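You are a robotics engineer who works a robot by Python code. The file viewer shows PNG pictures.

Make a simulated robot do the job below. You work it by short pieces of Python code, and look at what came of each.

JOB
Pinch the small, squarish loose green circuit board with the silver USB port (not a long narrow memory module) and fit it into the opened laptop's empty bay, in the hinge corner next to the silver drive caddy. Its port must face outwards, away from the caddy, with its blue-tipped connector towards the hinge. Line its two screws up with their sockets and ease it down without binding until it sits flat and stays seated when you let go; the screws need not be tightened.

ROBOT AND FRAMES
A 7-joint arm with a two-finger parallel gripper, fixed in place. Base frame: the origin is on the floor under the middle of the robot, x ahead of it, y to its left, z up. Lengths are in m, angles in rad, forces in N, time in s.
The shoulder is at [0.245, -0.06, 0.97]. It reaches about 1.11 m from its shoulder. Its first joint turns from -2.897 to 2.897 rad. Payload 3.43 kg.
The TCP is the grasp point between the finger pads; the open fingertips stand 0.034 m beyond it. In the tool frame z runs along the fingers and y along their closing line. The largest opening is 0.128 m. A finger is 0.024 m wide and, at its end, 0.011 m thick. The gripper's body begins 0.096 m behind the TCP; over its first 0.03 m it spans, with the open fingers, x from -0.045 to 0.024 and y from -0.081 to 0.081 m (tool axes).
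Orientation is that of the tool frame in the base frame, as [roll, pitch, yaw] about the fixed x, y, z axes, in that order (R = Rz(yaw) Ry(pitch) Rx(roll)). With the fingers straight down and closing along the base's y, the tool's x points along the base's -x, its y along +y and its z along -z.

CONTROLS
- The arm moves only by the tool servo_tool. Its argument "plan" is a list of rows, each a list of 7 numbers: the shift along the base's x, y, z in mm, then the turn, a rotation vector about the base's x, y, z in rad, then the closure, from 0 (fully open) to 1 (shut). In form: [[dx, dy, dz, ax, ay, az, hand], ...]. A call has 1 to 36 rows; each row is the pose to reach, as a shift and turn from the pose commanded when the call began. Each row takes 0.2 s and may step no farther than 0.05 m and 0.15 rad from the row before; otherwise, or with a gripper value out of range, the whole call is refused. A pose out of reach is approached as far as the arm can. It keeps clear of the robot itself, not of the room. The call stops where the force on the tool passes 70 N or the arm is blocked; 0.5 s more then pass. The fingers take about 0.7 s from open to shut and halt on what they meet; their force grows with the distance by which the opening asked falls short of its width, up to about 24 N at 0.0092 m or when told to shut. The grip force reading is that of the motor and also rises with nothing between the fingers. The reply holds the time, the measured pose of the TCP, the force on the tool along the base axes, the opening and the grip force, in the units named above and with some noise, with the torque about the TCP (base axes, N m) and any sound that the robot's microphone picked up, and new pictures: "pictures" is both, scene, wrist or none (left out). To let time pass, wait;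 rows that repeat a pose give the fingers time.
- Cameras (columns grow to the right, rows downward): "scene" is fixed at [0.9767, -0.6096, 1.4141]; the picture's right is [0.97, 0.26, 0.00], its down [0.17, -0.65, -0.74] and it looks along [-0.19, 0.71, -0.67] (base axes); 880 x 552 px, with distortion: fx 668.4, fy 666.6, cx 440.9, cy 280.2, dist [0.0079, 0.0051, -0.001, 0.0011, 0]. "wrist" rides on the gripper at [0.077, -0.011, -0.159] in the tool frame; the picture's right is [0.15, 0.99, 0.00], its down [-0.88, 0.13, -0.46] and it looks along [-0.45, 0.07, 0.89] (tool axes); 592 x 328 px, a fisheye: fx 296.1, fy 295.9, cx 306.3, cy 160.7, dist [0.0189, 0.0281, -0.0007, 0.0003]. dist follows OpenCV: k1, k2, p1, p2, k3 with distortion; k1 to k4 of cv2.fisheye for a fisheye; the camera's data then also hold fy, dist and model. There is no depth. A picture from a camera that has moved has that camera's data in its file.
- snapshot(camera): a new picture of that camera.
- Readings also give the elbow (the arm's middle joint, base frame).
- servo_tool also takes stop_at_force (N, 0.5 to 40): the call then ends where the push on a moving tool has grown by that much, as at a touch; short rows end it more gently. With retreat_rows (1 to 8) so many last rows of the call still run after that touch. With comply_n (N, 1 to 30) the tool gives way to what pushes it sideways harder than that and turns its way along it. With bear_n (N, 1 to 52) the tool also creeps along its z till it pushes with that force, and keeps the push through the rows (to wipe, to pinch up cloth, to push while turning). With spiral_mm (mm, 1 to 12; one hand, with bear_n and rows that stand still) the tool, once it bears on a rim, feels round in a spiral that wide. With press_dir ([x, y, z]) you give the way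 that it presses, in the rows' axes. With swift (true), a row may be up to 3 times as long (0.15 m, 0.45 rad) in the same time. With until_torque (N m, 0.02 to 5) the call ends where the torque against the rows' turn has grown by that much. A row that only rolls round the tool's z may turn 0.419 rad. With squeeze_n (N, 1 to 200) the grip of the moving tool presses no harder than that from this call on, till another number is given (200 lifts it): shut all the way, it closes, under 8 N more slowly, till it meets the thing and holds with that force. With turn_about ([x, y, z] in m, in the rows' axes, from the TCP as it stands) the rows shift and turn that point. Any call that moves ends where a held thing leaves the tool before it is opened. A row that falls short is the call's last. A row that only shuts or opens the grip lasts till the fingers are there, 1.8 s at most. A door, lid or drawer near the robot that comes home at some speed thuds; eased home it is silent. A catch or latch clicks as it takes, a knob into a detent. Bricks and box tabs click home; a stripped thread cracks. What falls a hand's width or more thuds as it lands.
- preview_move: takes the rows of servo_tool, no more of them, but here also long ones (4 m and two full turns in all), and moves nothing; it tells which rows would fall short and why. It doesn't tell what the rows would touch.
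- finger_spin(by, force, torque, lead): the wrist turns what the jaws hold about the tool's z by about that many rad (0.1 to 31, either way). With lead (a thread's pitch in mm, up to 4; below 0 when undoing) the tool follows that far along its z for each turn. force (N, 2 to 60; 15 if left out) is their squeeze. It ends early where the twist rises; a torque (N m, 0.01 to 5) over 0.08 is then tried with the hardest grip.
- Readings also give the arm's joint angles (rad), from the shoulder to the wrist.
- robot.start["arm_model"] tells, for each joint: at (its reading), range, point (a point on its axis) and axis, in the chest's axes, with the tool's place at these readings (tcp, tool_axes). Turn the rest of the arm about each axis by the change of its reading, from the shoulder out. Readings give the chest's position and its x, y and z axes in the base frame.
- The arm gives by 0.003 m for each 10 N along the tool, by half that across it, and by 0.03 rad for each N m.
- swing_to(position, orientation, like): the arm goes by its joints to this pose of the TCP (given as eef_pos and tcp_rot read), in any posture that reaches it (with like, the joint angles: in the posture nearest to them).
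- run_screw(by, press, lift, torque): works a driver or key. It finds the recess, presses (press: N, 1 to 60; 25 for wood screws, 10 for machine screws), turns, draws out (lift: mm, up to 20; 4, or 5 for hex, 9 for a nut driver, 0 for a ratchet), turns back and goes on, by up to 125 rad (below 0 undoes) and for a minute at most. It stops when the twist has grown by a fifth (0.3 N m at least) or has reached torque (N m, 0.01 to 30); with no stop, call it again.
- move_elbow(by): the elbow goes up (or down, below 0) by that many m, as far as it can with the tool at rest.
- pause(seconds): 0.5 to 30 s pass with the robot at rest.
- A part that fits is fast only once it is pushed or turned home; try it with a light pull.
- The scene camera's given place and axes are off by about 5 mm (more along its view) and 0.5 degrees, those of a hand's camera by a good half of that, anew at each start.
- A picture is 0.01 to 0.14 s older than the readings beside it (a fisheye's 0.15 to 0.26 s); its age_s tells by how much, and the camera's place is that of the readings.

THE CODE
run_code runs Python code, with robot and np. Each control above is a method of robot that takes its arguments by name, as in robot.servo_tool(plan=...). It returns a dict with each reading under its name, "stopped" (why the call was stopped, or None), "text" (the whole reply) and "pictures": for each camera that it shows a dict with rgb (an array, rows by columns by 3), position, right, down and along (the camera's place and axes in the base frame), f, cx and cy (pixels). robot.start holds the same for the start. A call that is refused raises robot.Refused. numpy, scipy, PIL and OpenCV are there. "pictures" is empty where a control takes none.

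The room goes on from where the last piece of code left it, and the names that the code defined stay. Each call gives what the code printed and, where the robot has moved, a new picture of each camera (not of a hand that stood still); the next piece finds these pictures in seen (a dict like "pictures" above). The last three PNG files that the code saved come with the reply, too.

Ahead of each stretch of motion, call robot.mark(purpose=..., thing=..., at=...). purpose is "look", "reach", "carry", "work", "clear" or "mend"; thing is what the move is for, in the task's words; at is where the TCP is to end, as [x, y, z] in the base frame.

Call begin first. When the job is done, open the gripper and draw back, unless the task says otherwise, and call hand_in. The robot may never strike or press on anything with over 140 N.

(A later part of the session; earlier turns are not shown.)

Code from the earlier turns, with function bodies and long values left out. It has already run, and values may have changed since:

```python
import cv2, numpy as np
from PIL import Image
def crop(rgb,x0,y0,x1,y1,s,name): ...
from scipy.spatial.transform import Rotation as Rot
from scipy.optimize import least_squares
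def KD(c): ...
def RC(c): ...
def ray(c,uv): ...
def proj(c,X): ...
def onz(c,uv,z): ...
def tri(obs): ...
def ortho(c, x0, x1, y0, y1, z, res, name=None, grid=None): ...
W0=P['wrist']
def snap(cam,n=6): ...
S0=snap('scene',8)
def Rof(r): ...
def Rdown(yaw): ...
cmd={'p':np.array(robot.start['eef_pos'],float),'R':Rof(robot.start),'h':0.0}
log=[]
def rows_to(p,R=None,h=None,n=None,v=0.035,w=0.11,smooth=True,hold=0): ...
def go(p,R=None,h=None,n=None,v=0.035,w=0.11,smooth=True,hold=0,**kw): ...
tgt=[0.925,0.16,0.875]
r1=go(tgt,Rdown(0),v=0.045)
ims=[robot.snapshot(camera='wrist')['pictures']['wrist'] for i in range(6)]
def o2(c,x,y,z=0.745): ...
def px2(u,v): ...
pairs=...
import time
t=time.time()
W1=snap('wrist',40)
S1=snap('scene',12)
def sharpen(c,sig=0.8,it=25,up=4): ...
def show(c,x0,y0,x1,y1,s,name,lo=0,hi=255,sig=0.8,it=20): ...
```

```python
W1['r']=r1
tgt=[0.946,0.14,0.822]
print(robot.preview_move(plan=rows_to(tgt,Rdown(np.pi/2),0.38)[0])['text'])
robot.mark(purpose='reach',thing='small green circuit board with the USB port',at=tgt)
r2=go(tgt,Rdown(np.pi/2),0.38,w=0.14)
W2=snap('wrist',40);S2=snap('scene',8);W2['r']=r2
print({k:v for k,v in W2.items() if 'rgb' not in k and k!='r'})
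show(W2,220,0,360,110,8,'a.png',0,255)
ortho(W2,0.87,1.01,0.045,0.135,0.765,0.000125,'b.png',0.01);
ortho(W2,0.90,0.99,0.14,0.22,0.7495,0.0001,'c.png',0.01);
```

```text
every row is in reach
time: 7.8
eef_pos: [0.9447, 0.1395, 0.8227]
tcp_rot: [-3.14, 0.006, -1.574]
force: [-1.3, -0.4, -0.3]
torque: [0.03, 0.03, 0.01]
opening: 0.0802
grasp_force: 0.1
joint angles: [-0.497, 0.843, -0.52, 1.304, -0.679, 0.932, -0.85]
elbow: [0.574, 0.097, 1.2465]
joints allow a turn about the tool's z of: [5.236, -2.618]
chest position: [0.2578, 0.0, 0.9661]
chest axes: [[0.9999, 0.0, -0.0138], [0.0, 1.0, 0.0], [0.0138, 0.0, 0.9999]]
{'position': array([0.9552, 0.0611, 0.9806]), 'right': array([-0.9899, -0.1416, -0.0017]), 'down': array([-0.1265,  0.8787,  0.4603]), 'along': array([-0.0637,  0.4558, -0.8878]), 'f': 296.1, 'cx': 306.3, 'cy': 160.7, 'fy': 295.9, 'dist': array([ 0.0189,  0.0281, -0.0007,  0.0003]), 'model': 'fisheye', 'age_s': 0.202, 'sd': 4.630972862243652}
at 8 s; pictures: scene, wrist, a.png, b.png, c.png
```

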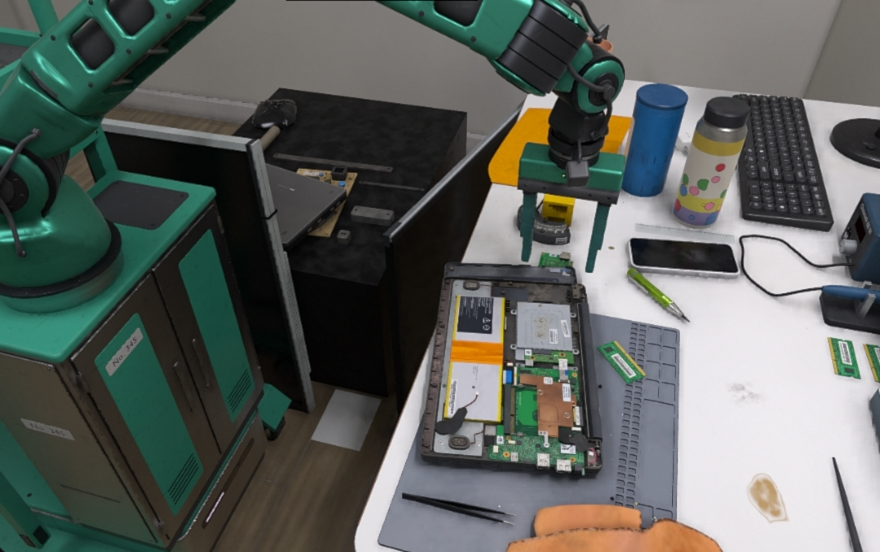

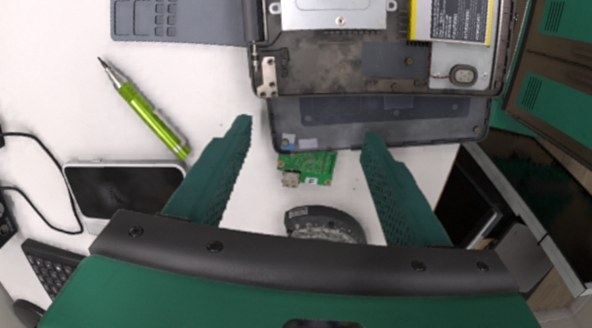

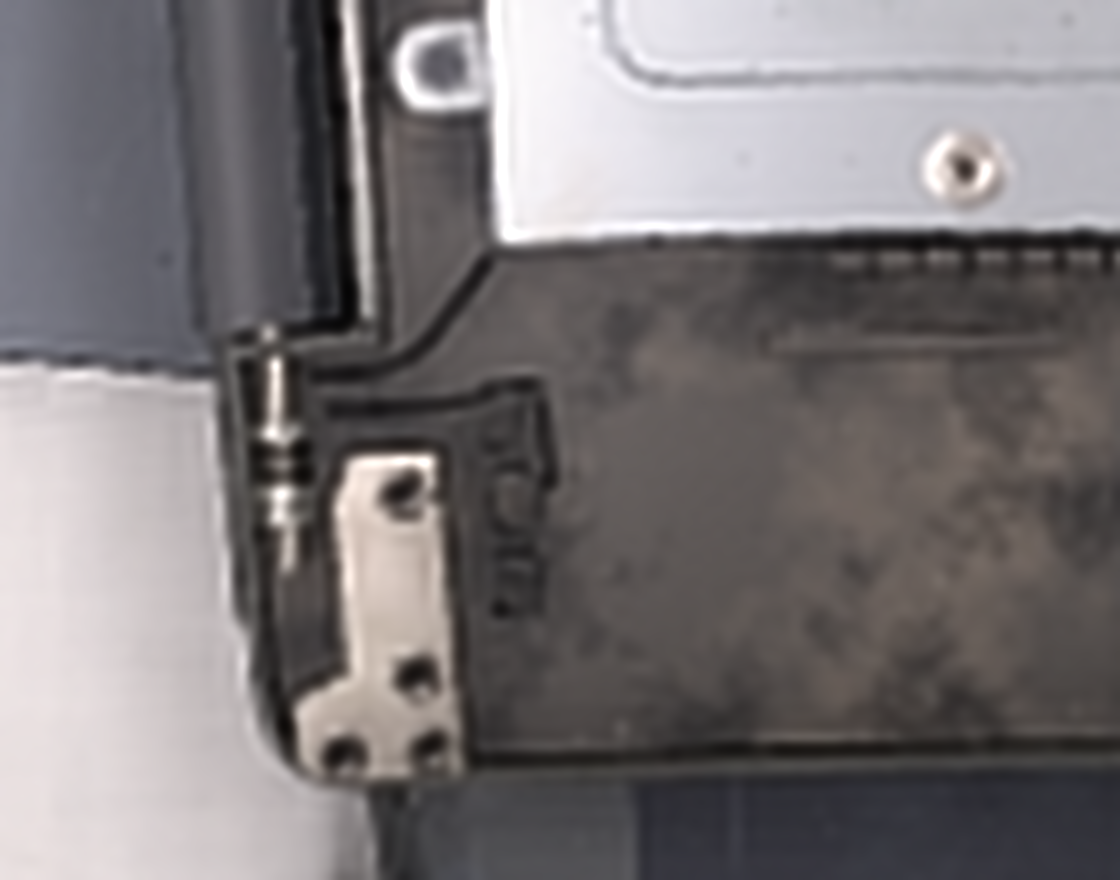

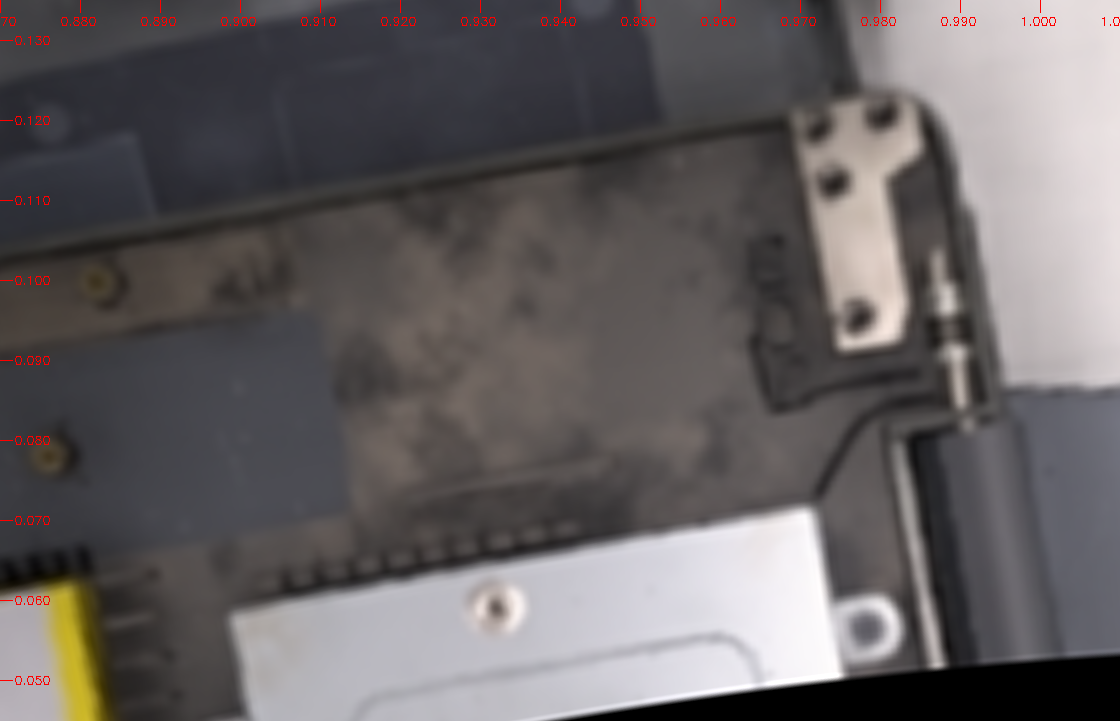

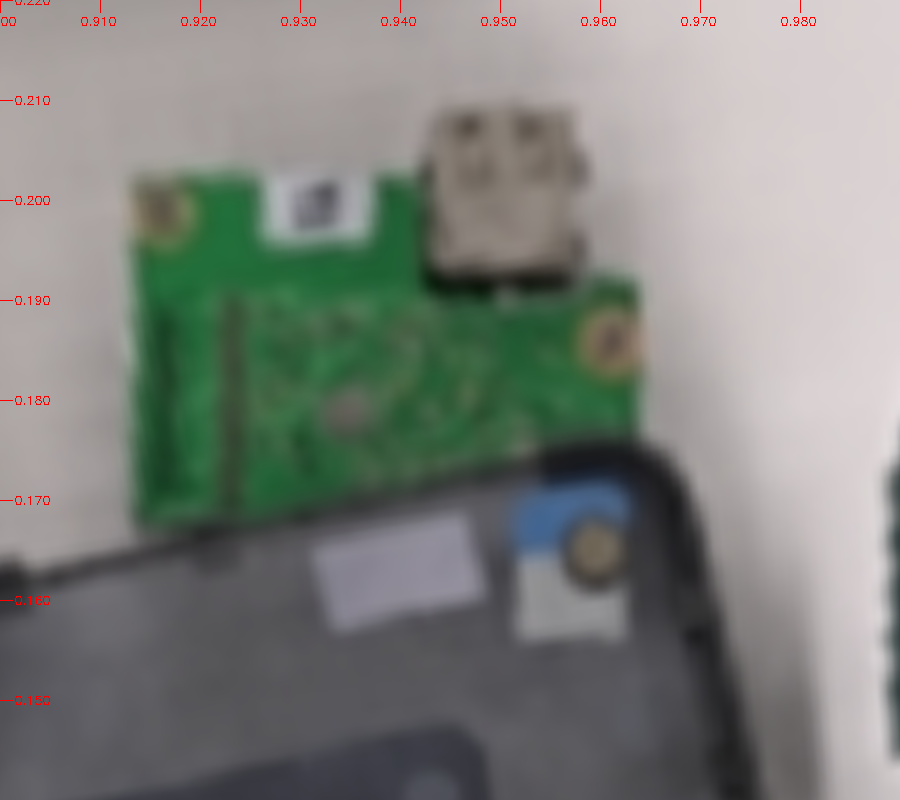

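```python
def orthof(c,x0,x1,y0,y1,z,res,yaw=0,org=(0,0),sig=None,it=15):
    xs=np.arange(x0,x1,res);ys=np.arange(y1,y0,-res)
    X,Y=np.meshgrid(xs,ys);cs,sn=np.cos(yaw),np.sin(yaw)
    XX=org[0]+cs*X-sn*Y;YY=org[1]+sn*X+cs*Y
    uv=proj(c,np.c_[XX.ravel(),YY.ravel(),np.full(X.size,z)]).astype(np.float32)
    src=c['rgbf']
    if sig:
        key=('sh',sig,it)
        if key not in c: c[key]=sharpen(src,sig,it,3)
        src=c[key];uv=(uv+.5)*3-.5
    return cv2.remap(src,uv[:,0].reshape(X.shape),uv[:,1].reshape(X.shape),cv2.INTER_CUBIC)
def sv(e,name,lo=0,hi=255,ax=None,grid=0.01):
    im=np.ascontiguousarray(np.clip((e-lo)/(hi-lo)*255,0,255).astype(np.uint8))
    if ax:
        x0,x1,y0,y1,res=ax
        for x in np.arange(np.ceil(x0/grid)*grid,x1,grid):
            u=int(round((x-x0)/res));cv2.line(im,(u,0),(u,12),(255,0,0),1);cv2.putText(im,'%.3f'%x,(u-20,25),0,0.4,(255,0,0),1)
        for y in np.arange(np.ceil(y0/grid)*grid,y1,grid):
            v=int(round((y1-y)/res));cv2.line(im,(0,v),(12,v),(255,0,0),1);cv2.putText(im,'%.3f'%y,(14,v+4),0,0.4,(255,0,0),1)
    if name: Image.fromarray(im).save(name)
    return im
ax=(0.89,1.0,0.055,0.13,0.0001)
sv(orthof(W2,*ax[:4],0.765,ax[4],sig=0.8),'a.png',30,140,ax)
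sv(orthof(W1,*ax[:4],0.765,ax[4],sig=0.8),'b.png',40,220,ax)
sv(orthof(S1,*ax[:4],0.765,ax[4],sig=0.6),'c.png',10,130,ax);
```

```text
at 8 s; pictures: a.png, b.png, c.png
```

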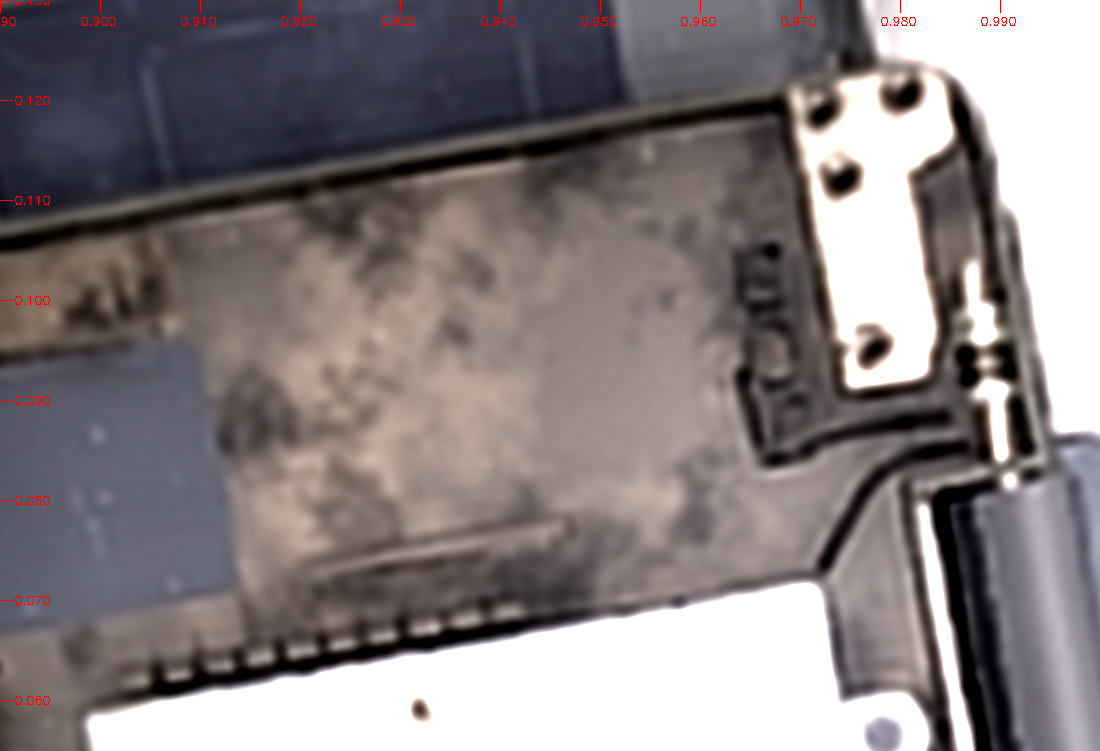

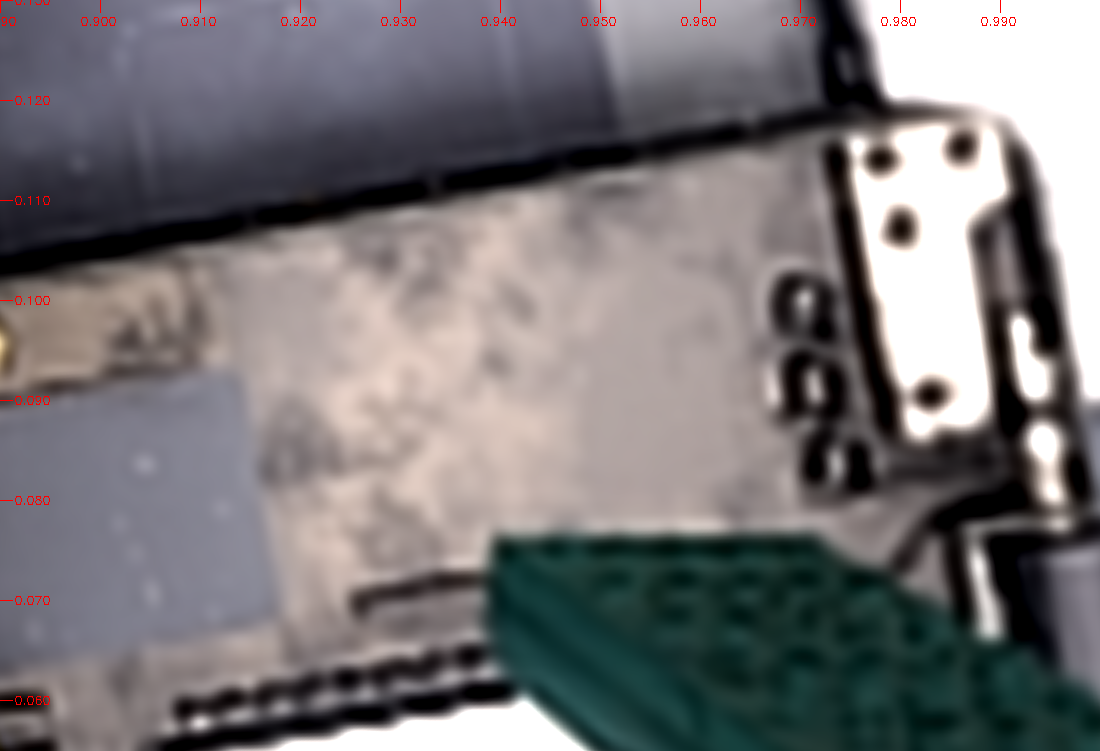

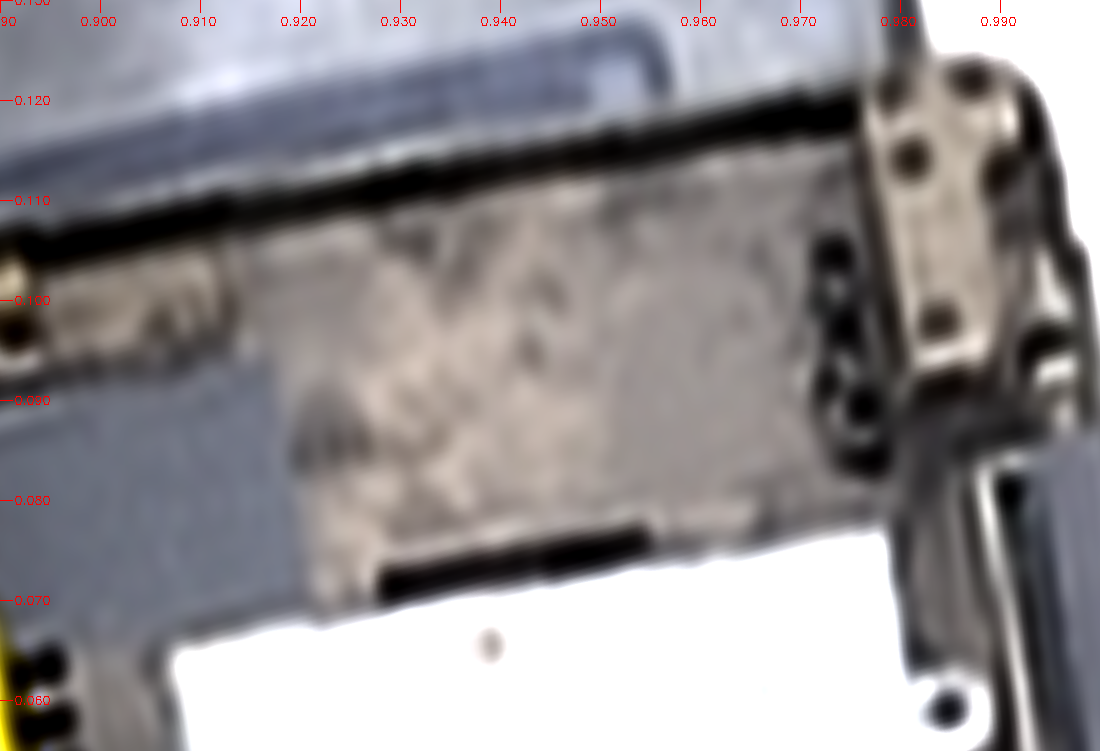

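```python
def gray(e): return cv2.cvtColor(e.astype(np.float32),cv2.COLOR_RGB2GRAY)
def match(ca,cb,X,half=0.006,srch=0.010,res=0.0002,Xb=None,color=False):
    Xb=X if Xb is None else Xb
    A=orthof(ca,-half,half,-half,half,X[2],res,org=X[:2]);B=orthof(cb,-half-srch,half+srch,-half-srch,half+srch,Xb[2],res,org=Xb[:2])
    if not color: A=gray(A);B=gray(B)
    m=cv2.matchTemplate(B,A,cv2.TM_CCOEFF_NORMED);j,i=np.unravel_index(m.argmax(),m.shape)
    def sub(a,b,c): return 0.5*(a-c)/(a-2*b+c)
    if not(0<i<m.shape[1]-1 and 0<j<m.shape[0]-1): return None,0
    di=i+sub(*m[j,i-1:i+2]);dj=j+sub(*m[j-1:j+2,i])
    Y=np.array([Xb[0]+di*res-srch,Xb[1]-(dj*res-srch),Xb[2]])
    return Y,m.max()
# points in W2's coordinates
pts={'floor1':(0.916,0.088,0.765,0.007),'floor2':(0.936,0.099,0.765,0.007),'floor3':(0.902,0.099,0.765,0.005),'floor4':(0.925,0.085,0.765,0.007),
'hinge1':(*onz(W2,proj(W2,np.array([0.974,0.1122,0.765])),0.768),0.005),'hinge2':(*onz(W2,proj(W2,np.array([0.9772,0.0953,0.765])),0.768),0.005),
'label':(0.9317,0.1993,0.7495,0.006),'covlab':(*onz(W2,proj(W2,np.array([0.940,0.1627,0.7495])),0.751),0.008),'rib':(*onz(W2,proj(W2,np.array([0.955,0.158,0.7495])),0.751),0.005),
'cadhole':(*onz(W2,proj(W2,np.array([0.932,0.059,0.765])),0.772),0.003),'spk':(*onz(W2,np.array([463.,74]),0.769),0.012),
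'covs2':(*onz(W2,np.array([477.,131]),0.752),0.004),'pen':(*onz(W2,np.array([101.,60]),0.747),0.006),'mat':(*onz(W2,np.array([112.,40]),0.747),0.008),
'bat':(*onz(W2,np.array([441.,10]),0.772),0.006),'phone':(*onz(W2,np.array([178.,168]),0.752),0.008),'usb':(*onz(W2,proj(W2,np.array([0.950,0.206,0.7495])),0.7525),0.005)}
OB={}
for k,v in pts.items():
    X=np.array(v[:3]);o=[('W2',proj(W2,X))];s=''
    for n,c,off in(('W1',W1,(0.005,-0.003,0)),('S',S0,(0.007,-0.002,0))):
        Y,q=match(W2,c,X,v[3],0.007,Xb=X+off)
        s+=' %s %.2f %s'%(n,q,None if Y is None else np.round((Y-X)[:2]*1000,1))
        if q>0.6:o.append((n,proj(c,Y)))
    OB[k]=o;print(k,X,s)
show(W2,0,0,592,260,2,'a.png')
show(W2,215,100,425,200,6,'b.png',0,220)
```

```text
floor1 [0.916 0.088 0.765]  W1 0.98 [ 4.1 -3.2] S 0.98 [ 7.3 -2. ]
floor2 [0.936 0.099 0.765]  W1 0.93 [ 4.  -3.1] S 0.95 [ 7.5 -2.1]
floor3 [0.902 0.099 0.765]  W1 0.81 [ 4.4 -3.2] S 0.82 [ 7.8 -2.6]
floor4 [0.925 0.085 0.765]  W1 0.93 [ 4.  -2.9] S 0.96 [ 7.4 -1.9]
hinge1 [0.9737 0.1115 0.768 ]  W1 0.93 [ 4.5 -3.8] S 0.97 [ 7.1 -0.9]
hinge2 [0.9769 0.0948 0.768 ]  W1 0.92 [ 4.5 -3.7] S 0.94 [ 6.7 -0.7]
label [0.9317 0.1993 0.7495]  W1 0.93 [ 4.2 -4. ] S 0.97 [ 8.6 -1.7]
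covlab [0.9401 0.162  0.751 ]  W1 0.94 [ 4.6 -4.3] S 0.95 [ 8.  -0.3]
rib [0.955  0.1573 0.751 ]  W1 0.99 [ 3.9 -3.6] S 0.96 [ 8.  -2.1]
cadhole [0.9328 0.0591 0.772 ]  W1 0.73 [ 4.2 -2.7] S 0.00 None
spk [0.8306 0.0775 0.769 ]  W1 0.36 [ 6.2 -3. ] S 0.79 [ 8.  -2.1]
covs2 [0.788  0.1257 0.752 ]  W1 0.00 None S 0.57 [ 9.1 -0.3]
pen [1.1348 0.1066 0.747 ]  W1 0.58 [1.3 2.3] S 0.92 [3.9 1.3]
mat [1.1215 0.0885 0.747 ]  W1 0.69 [3.9 3.4] S 0.98 [ 6.1 -2.4]
bat [0.8629 0.0356 0.772 ]  W1 0.90 [ 5.1 -2.9] S 0.83 [ 7.3 -0.4]
phone [1.0568 0.2032 0.752 ]  W1 0.92 [ 4.8 -5.6] S 0.94 [ 6.8 -0.2]
usb [0.9501 0.2041 0.7525]  W1 0.00 None S 0.91 [ 8.8 -1.5]
at 8 s; pictures: a.png, b.png
```

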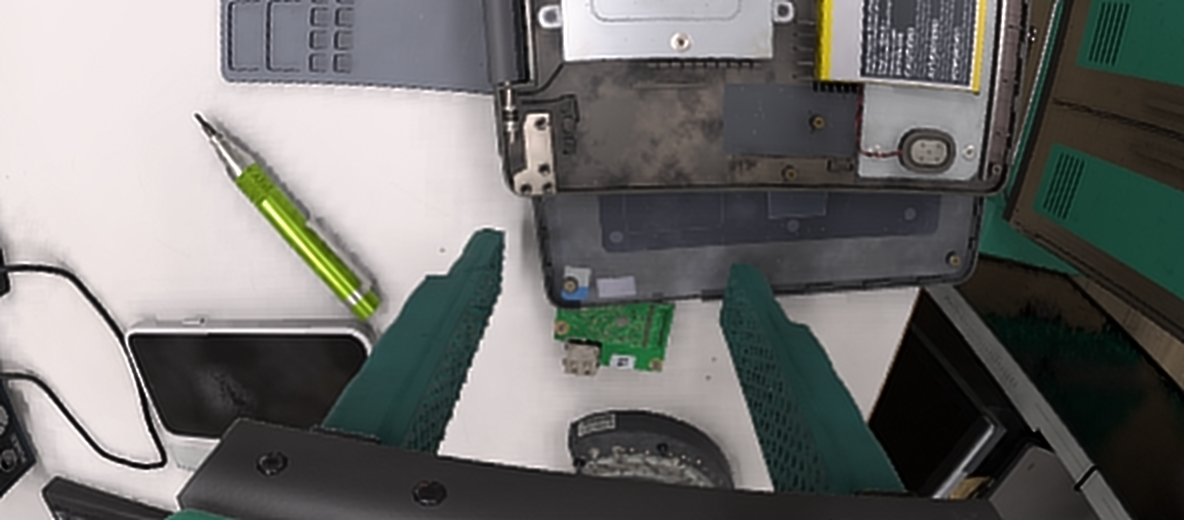

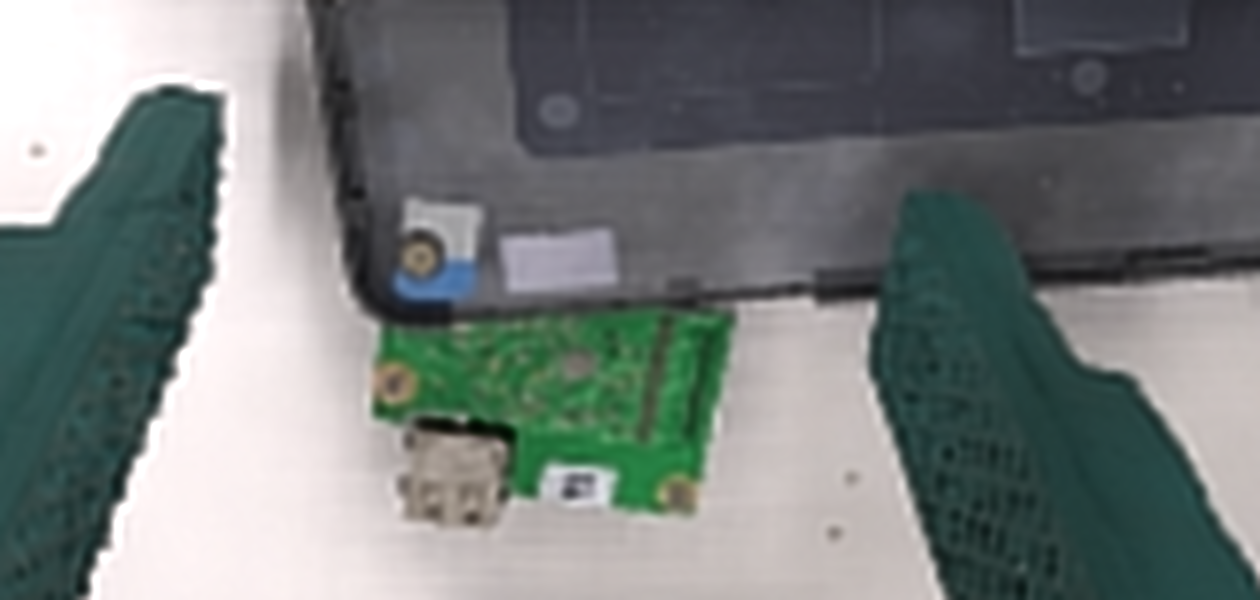

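```python
def blob(c,uv,r=3,dark=True):
    g=gray(c['rgbf']);u,v=int(round(uv[0])),int(round(uv[1]))
    p=g[v-r:v+r+1,u-r:u+r+1];yy,xx=np.mgrid[v-r:v+r+1,u-r:u+r+1]
    f=lambda q:(q[0]+q[5]*(xx-u)+q[6]*(yy-v)+q[1]*np.exp(-((xx-q[2])**2+(yy-q[3])**2)/(2*q[4]**2))-p).ravel()
    s=least_squares(f,[np.median(p),-30 if dark else 30,uv[0],uv[1],1.0,0,0]).x
    return s[2:4]
c6=lambda u,v:np.array([215+(u+.5)/6-.5,100+(v+.5)/6-.5])
for k,w2 in(('dot1',c6(834,533)),('dot2',c6(852,479)),('dot3',c6(37,150))):
    a,b=pairs[k];OB[k]=[('W2',blob(W2,w2)),('W1',blob(W1,o2(W1,*px2(*b)))),('S',blob(S0,o2(S0,*px2(*a))))]
a,b=pairs['spot'];OB['spot']=[('W1',blob(W1,o2(W1,*px2(*b)),6)),('S',blob(S0,o2(S0,*px2(*a)),6))]
for k in('spk','covs2','pen'):OB.pop(k,None)
OB['mat']=[o for o in OB['mat'] if o[0]!='W1']
def toolpt(r,q): return np.array(r['eef_pos'])+Rof(r).apply(q)
for sy in(-1,1):
    for sx in (1,-1):
        q=[sx*0.012,sy*0.0401,0.034]
        print(q,proj(W2,toolpt(r2,q)),proj(S2,toolpt(r2,q)), proj(W1,toolpt(r1,[q[0],sy*0.0641,q[2]])))
print(c6(222,95),c6(215,275),c6(907,192),c6(870,355))
for c,r in((W0,robot.start),(W1,r1),(W2,r2)):
    print(Rof(r).inv().apply(c['position']-np.array(r['eef_pos'])),(Rof(r).inv().as_matrix()@RC(c)).T.ravel())
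show(S2,510,225,615,285,11,'a.png',0,255,0.6)
show(W2,225,105,275,165,16,'b.png',0,150)
show(W2,345,120,395,180,16,'c.png',0,150)
```

```text
[0.012, -0.0401, 0.034] [250.2347 111.579 ] [580.4054 269.4323] [219.06   109.2835]
[-0.012, -0.0401, 0.034] [247.9238 143.2529] [582.281  258.7487] [218.1275 140.733 ]
[0.012, 0.0401, 0.034] [364.7375 127.391 ] [524.2441 259.9624] [398.668  134.3034]
[-0.012, 0.0401, 0.034] [357.4412 157.6835] [527.0638 249.6165] [390.0938 163.5104]
[251.5833 115.4167] [250.4167 145.4167] [365.75   131.5833] [359.5833 158.75  ]
[ 0.0786 -0.0109 -0.1579] [ 0.1465  0.9892 -0.0007 -0.88    0.1299 -0.4571 -0.4521  0.0676  0.8894]
[ 0.0787 -0.0132 -0.1579] [ 0.1461  0.9892 -0.0015 -0.8801  0.1294 -0.457  -0.4519  0.0681  0.8895]
[ 0.0774 -0.011  -0.1584] [ 0.1448  0.9894 -0.0007 -0.881   0.1286 -0.4552 -0.4503  0.0666  0.8904]
at 8 s; pictures: a.png, b.png, c.png
```

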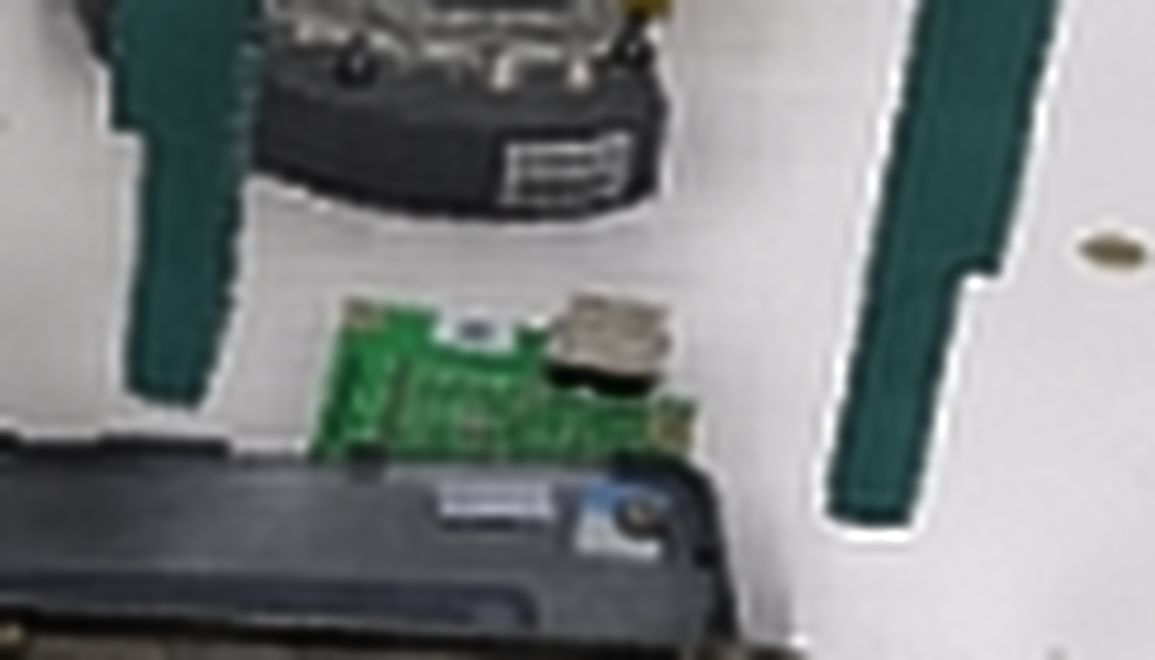

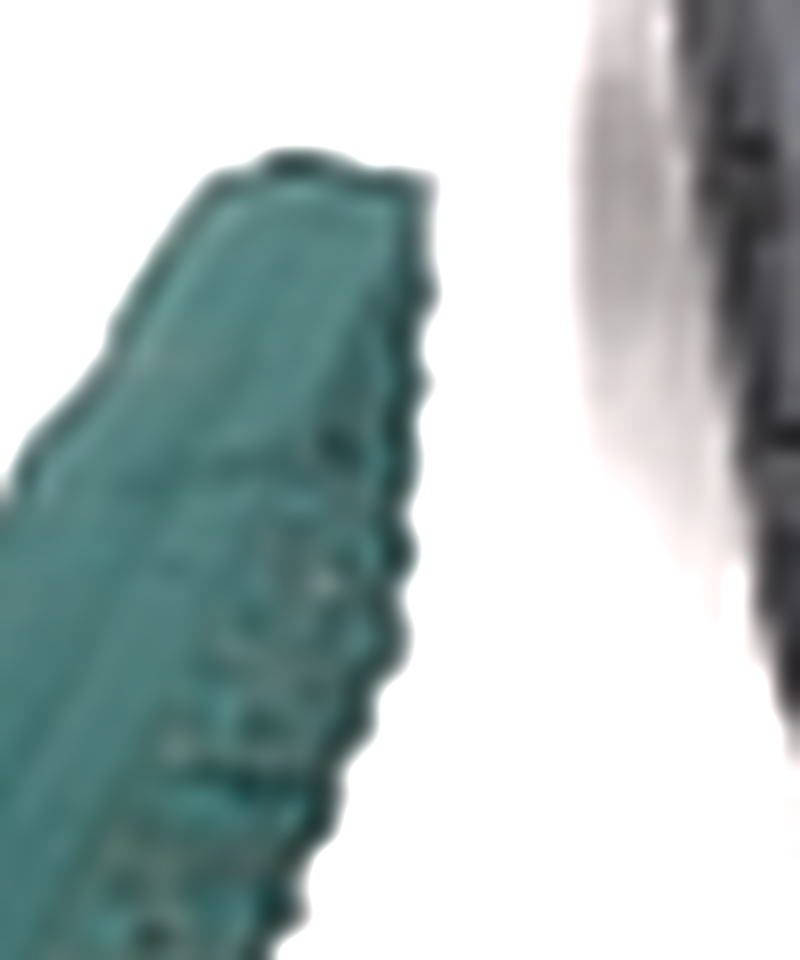

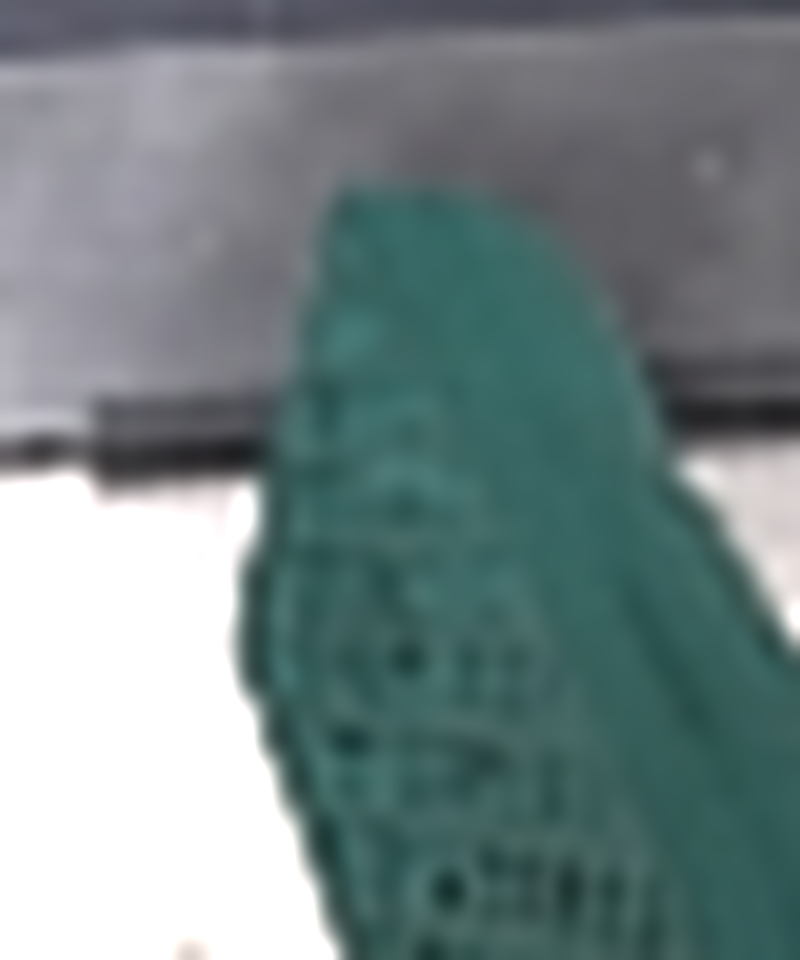

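```python
print(r1['pictures']['wrist']['position'] if r1['pictures'] else None, W1['position'], r2['pictures']['wrist']['position'] if r2['pictures'] else None, W2['position'])
def corr(c,d,e=None):
    c2={k:v for k,v in c.items()}
    R=RC(c);U,_,Vt=np.linalg.svd(R);R=U@Vt
    p=np.array(c['position'])+R@d[:3];R=R@Rot.from_rotvec(d[3:6]).as_matrix()
    if e is not None: p=p+e[:3];R=Rot.from_rotvec(e[3:6]).as_matrix()@R
    c2.update(position=p,right=R[:,0],down=R[:,1],along=R[:,2]);return c2
c11=lambda u,v:np.array([510+(u+.5)/11-.5,225+(v+.5)/11-.5])
FT=[('W2',r2,(1,-1),(251.6,115.5)),('W2',r2,(-1,-1),(249.9,146.0)),('W2',r2,(1,1),(365.6,131.0)),('W2',r2,(-1,1),(359.2,160.0)),
    ('S',r2,(1,-1),c11(828,520)),('S',r2,(1,1),c11(203,408))]
CAM={'W1':W1,'W2':W2,'S':S0}
def BA(CAM,OB,FT):
    keys=[k for k in OB if len(OB[k])>1];wn=[n for n in CAM if n!='S']
    X0=np.array([tri([(CAM[n],uv) for n,uv in OB[k]])[0] for k in keys]);m=13+6*len(wn)
    def cams(x):
        C={n:corr(CAM[n],x[:6],x[13+6*i:19+6*i]) for i,n in enumerate(wn)};C['S']=corr(CAM['S'],x[6:12]);return C
    def f(x):
        C=cams(x);X=x[m:].reshape(-1,3)
        res=[x[:3]/0.003,x[3:6]/0.005,x[6:9]/np.array([0.005,0.005,0.008]),x[9:12]/0.009,[x[12]/0.001]]
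        for i in range(len(wn)):res+=[x[13+6*i:16+6*i]/0.0007,x[16+6*i:19+6*i]/0.0015]
        for k,Xk in zip(keys,X):
            for n,uv in OB[k]:res.append((proj(C[n],Xk)-uv)/0.2)
        for n,r,(sx,sy),uv in FT:res.append((proj(C[n],toolpt(r,[sx*(0.0115+x[12]),sy*r['opening']/2,0.034]))-uv)/0.7)
        return np.concatenate(res)
    s=least_squares(f,np.r_[np.zeros(m),X0.ravel()],loss='soft_l1',f_scale=2,x_scale=0.001)
    C=cams(s.x);X=dict(zip(keys,s.x[m:].reshape(-1,3)))
    print('wrist',s.x[:6],'scene',s.x[6:13],'per view',s.x[13:m].reshape(-1,6))
    for k in keys:print(k,X[k],[(n,np.round(proj(C[n],X[k])-uv,1).tolist()) for n,uv in OB[k]])
    print(np.round(s.fun[-2*len(FT):]*0.7,1))
    return s.x,C,X
xb,C,XP=BA(CAM,OB,FT)
```

```text
None [0.8442 0.1479 1.0341] None [0.9552 0.0611 0.9806]
wrist [ 0.0004 -0.002  -0.0014 -0.0024 -0.004   0.0023] scene [ 0.0032 -0.0028  0.0075 -0.0003 -0.008  -0.0035  0.0001] per view [[ 0.0003  0.0005  0.0003  0.0005 -0.0004 -0.0005]
 [ 0.0005 -0.0004 -0.0003 -0.0002 -0.0007  0.0002]]
floor1 [0.9178 0.0853 0.7686] [('W2', [0.1, -0.1]), ('W1', [0.1, 0.1]), ('S', [0.0, -0.0])]
floor2 [0.9375 0.0961 0.7687] [('W2', [0.0, -0.0]), ('W1', [0.0, 0.1]), ('S', [-0.1, 0.0])]
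floor3 [0.9041 0.0962 0.7684] [('W2', [-0.1, -0.1]), ('W1', [0.1, -0.1]), ('S', [-0.0, -0.2])]
floor4 [0.9266 0.0824 0.7686] [('W2', [0.0, 0.0]), ('W1', [-0.0, 0.0]), ('S', [-0.1, 0.0])]
hinge1 [0.9745 0.1079 0.7734] [('W2', [0.0, 0.0]), ('W1', [-0.0, -0.0]), ('S', [0.0, 0.0])]
hinge2 [0.9775 0.0916 0.7735] [('W2', [0.0, 0.0]), ('W1', [-0.0, -0.0]), ('S', [0.1, -0.0])]
label [0.9337 0.1944 0.7542] [('W2', [0.1, -0.0]), ('W1', [0.0, 0.1]), ('S', [0.0, 0.0])]
covlab [0.9418 0.1572 0.7571] [('W2', [0.2, 0.0]), ('W1', [0.0, 0.2]), ('S', [0.0, 0.2])]
rib [0.9564 0.1533 0.7553] [('W2', [0.1, -0.1]), ('W1', [0.1, 0.1]), ('S', [0.0, -0.0])]
cadhole [0.9342 0.0569 0.7756] [('W2', [-0.1, 0.1]), ('W1', [-0.1, -0.1])]
mat [1.1193 0.0851 0.7522] [('W2', [0.0, -0.0]), ('S', [0.0, -0.0])]
bat [0.8658 0.0342 0.7762] [('W2', [-0.0, 0.0]), ('W1', [-0.0, -0.1]), ('S', [0.1, 0.0])]
phone [1.0548 0.1955 0.7607] [('W2', [-0.0, -0.0]), ('W1', [0.1, 0.1]), ('S', [-0.1, 0.0])]
usb [0.9518 0.1988 0.7578] [('W2', [-0.1, -0.0]), ('S', [-0.1, -0.0])]
dot1 [0.8924 0.2004 0.7498] [('W2', [-0.0, 0.0]), ('W1', [-0.0, -0.0]), ('S', [-0.1, -0.0])]
dot2 [0.8919 0.1902 0.7498] [('W2', [-0.0, 0.1]), ('W1', [-0.1, -0.1]), ('S', [0.0, 0.0])]
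dot3 [1.0173 0.1535 0.7499] [('W2', [-0.2, 0.1]), ('W1', [-0.1, -0.2]), ('S', [-0.0, 0.0])]
spot [1.0178 0.2406 0.7499] [('W1', [-0.0, -0.0]), ('S', [0.1, -0.0])]
[ 0.2  0.  -0.2 -0.1  0.1 -0.1 -0.6 -0.   0.  -0.4  0.2  0.1]
at 8 s; pictures: none, as the robot has not moved
```

```python
def edge(c,p0,p1,z,w=0.003,n=25,fn=gray,sign=0):
    p0=np.array(p0);p1=np.array(p1);d=(p1-p0);L=np.linalg.norm(d);yaw=np.arctan2(d[1],d[0]);res=0.0001
    e=fn(orthof(c,0,L,-w,w,z,res,yaw,p0));g=np.gradient(cv2.GaussianBlur(e,(0,0),3),axis=0)
    g=np.abs(g) if sign==0 else g*sign
    ii=np.linspace(0,e.shape[1]-1,n).astype(int);t=ii*res;o=w-g[:,ii].argmax(0)*res
    s=least_squares(lambda q:(q[0]+q[1]*(t-L/2)-o)/0.0002,[0,0],loss='soft_l1').x
    mid=p0+d/2+s[0]*np.array([-d[1],d[0]])/L
    return mid,np.degrees(yaw+np.arctan(s[1]))
for n in C: print(n,'caddy',edge(C[n],(0.905,0.0565),(0.937 if n=='W1' else 0.968,0.0625 if n=='W1' else 0.0685),0.7757))
print('caddy side S',edge(C['S'],(0.9035,0.050),(0.917,-0.025),0.7757),edge(C['S'],(0.972,0.064),(0.986,-0.015),0.7757))
grn=lambda e:e[...,0].astype(np.float32)
for n in C: print(n,'board L',edge(C[n],(0.916,0.168),(0.916,0.190),0.7538,fn=grn),'R',edge(C[n],(0.965,0.172),(0.965,0.186),0.7538,fn=lambda e:e[...,2].astype(np.float32)),'T',edge(C[n],(0.921,0.1975),(0.9265,0.1975),0.7542,fn=grn))
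ax=(0.90,0.985,0.14,0.21,0.0001)
sv(np.hstack([orthof(C['W2'],*ax[:4],0.7542,ax[4],sig=0.8)*1.3,orthof(C['W1'],*ax[:4],0.7542,ax[4],sig=0.8)]),'a.png',0,255,ax,0.005)
LY=np.radians(10.5);LO=np.array([0.94,0.09])
ax=(-0.05,0.055,-0.035,0.03,0.0001)
sv(np.vstack([orthof(C['W2'],*ax[:4],0.7686,ax[4],LY,LO,sig=0.8)*1.6,orthof(C['W1'],*ax[:4],0.7686,ax[4],LY,LO,sig=0.8)]),'b.png',30,230,ax,0.005)
sv(np.vstack([orthof(C['W2'],*ax[:4],0.773,ax[4],LY,LO,sig=0.8)*1.6,orthof(C['S'],*ax[:4],0.773,ax[4],LY,LO,sig=0.6)*1.6]),'c.png',10,230,ax,0.005);
```

```text
W1 caddy (array([0.9209, 0.0601]), np.float64(10.187282474863908))
W2 caddy (array([0.9365, 0.0626]), np.float64(9.886887529453928))
S caddy (array([0.9364, 0.0632]), np.float64(10.060247156568165))
caddy side S (array([0.9104, 0.0125]), np.float64(-80.51201053238769)) (array([0.9799, 0.0247]), np.float64(-80.26060553309844))
W1 board L (array([0.9153, 0.179 ]), np.float64(89.77185454737703)) R (array([0.9656, 0.179 ]), np.float64(89.9901289889509)) T (array([0.9238, 0.1979]), np.float64(-3.78445690197359))
W2 board L (array([0.9157, 0.179 ]), np.float64(89.49748096184173)) R (array([0.9654, 0.179 ]), np.float64(89.20340416777489)) T (array([0.9238, 0.1977]), np.float64(-2.1946129396853653))
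S board L (array([0.9159, 0.179 ]), np.float64(91.73447060493913)) R (array([0.9653, 0.179 ]), np.float64(96.54666706659535)) T (array([0.9238, 0.197 ]), np.float64(-15.794169671814851))
at 8 s; pictures: a.png, b.png, c.png
```

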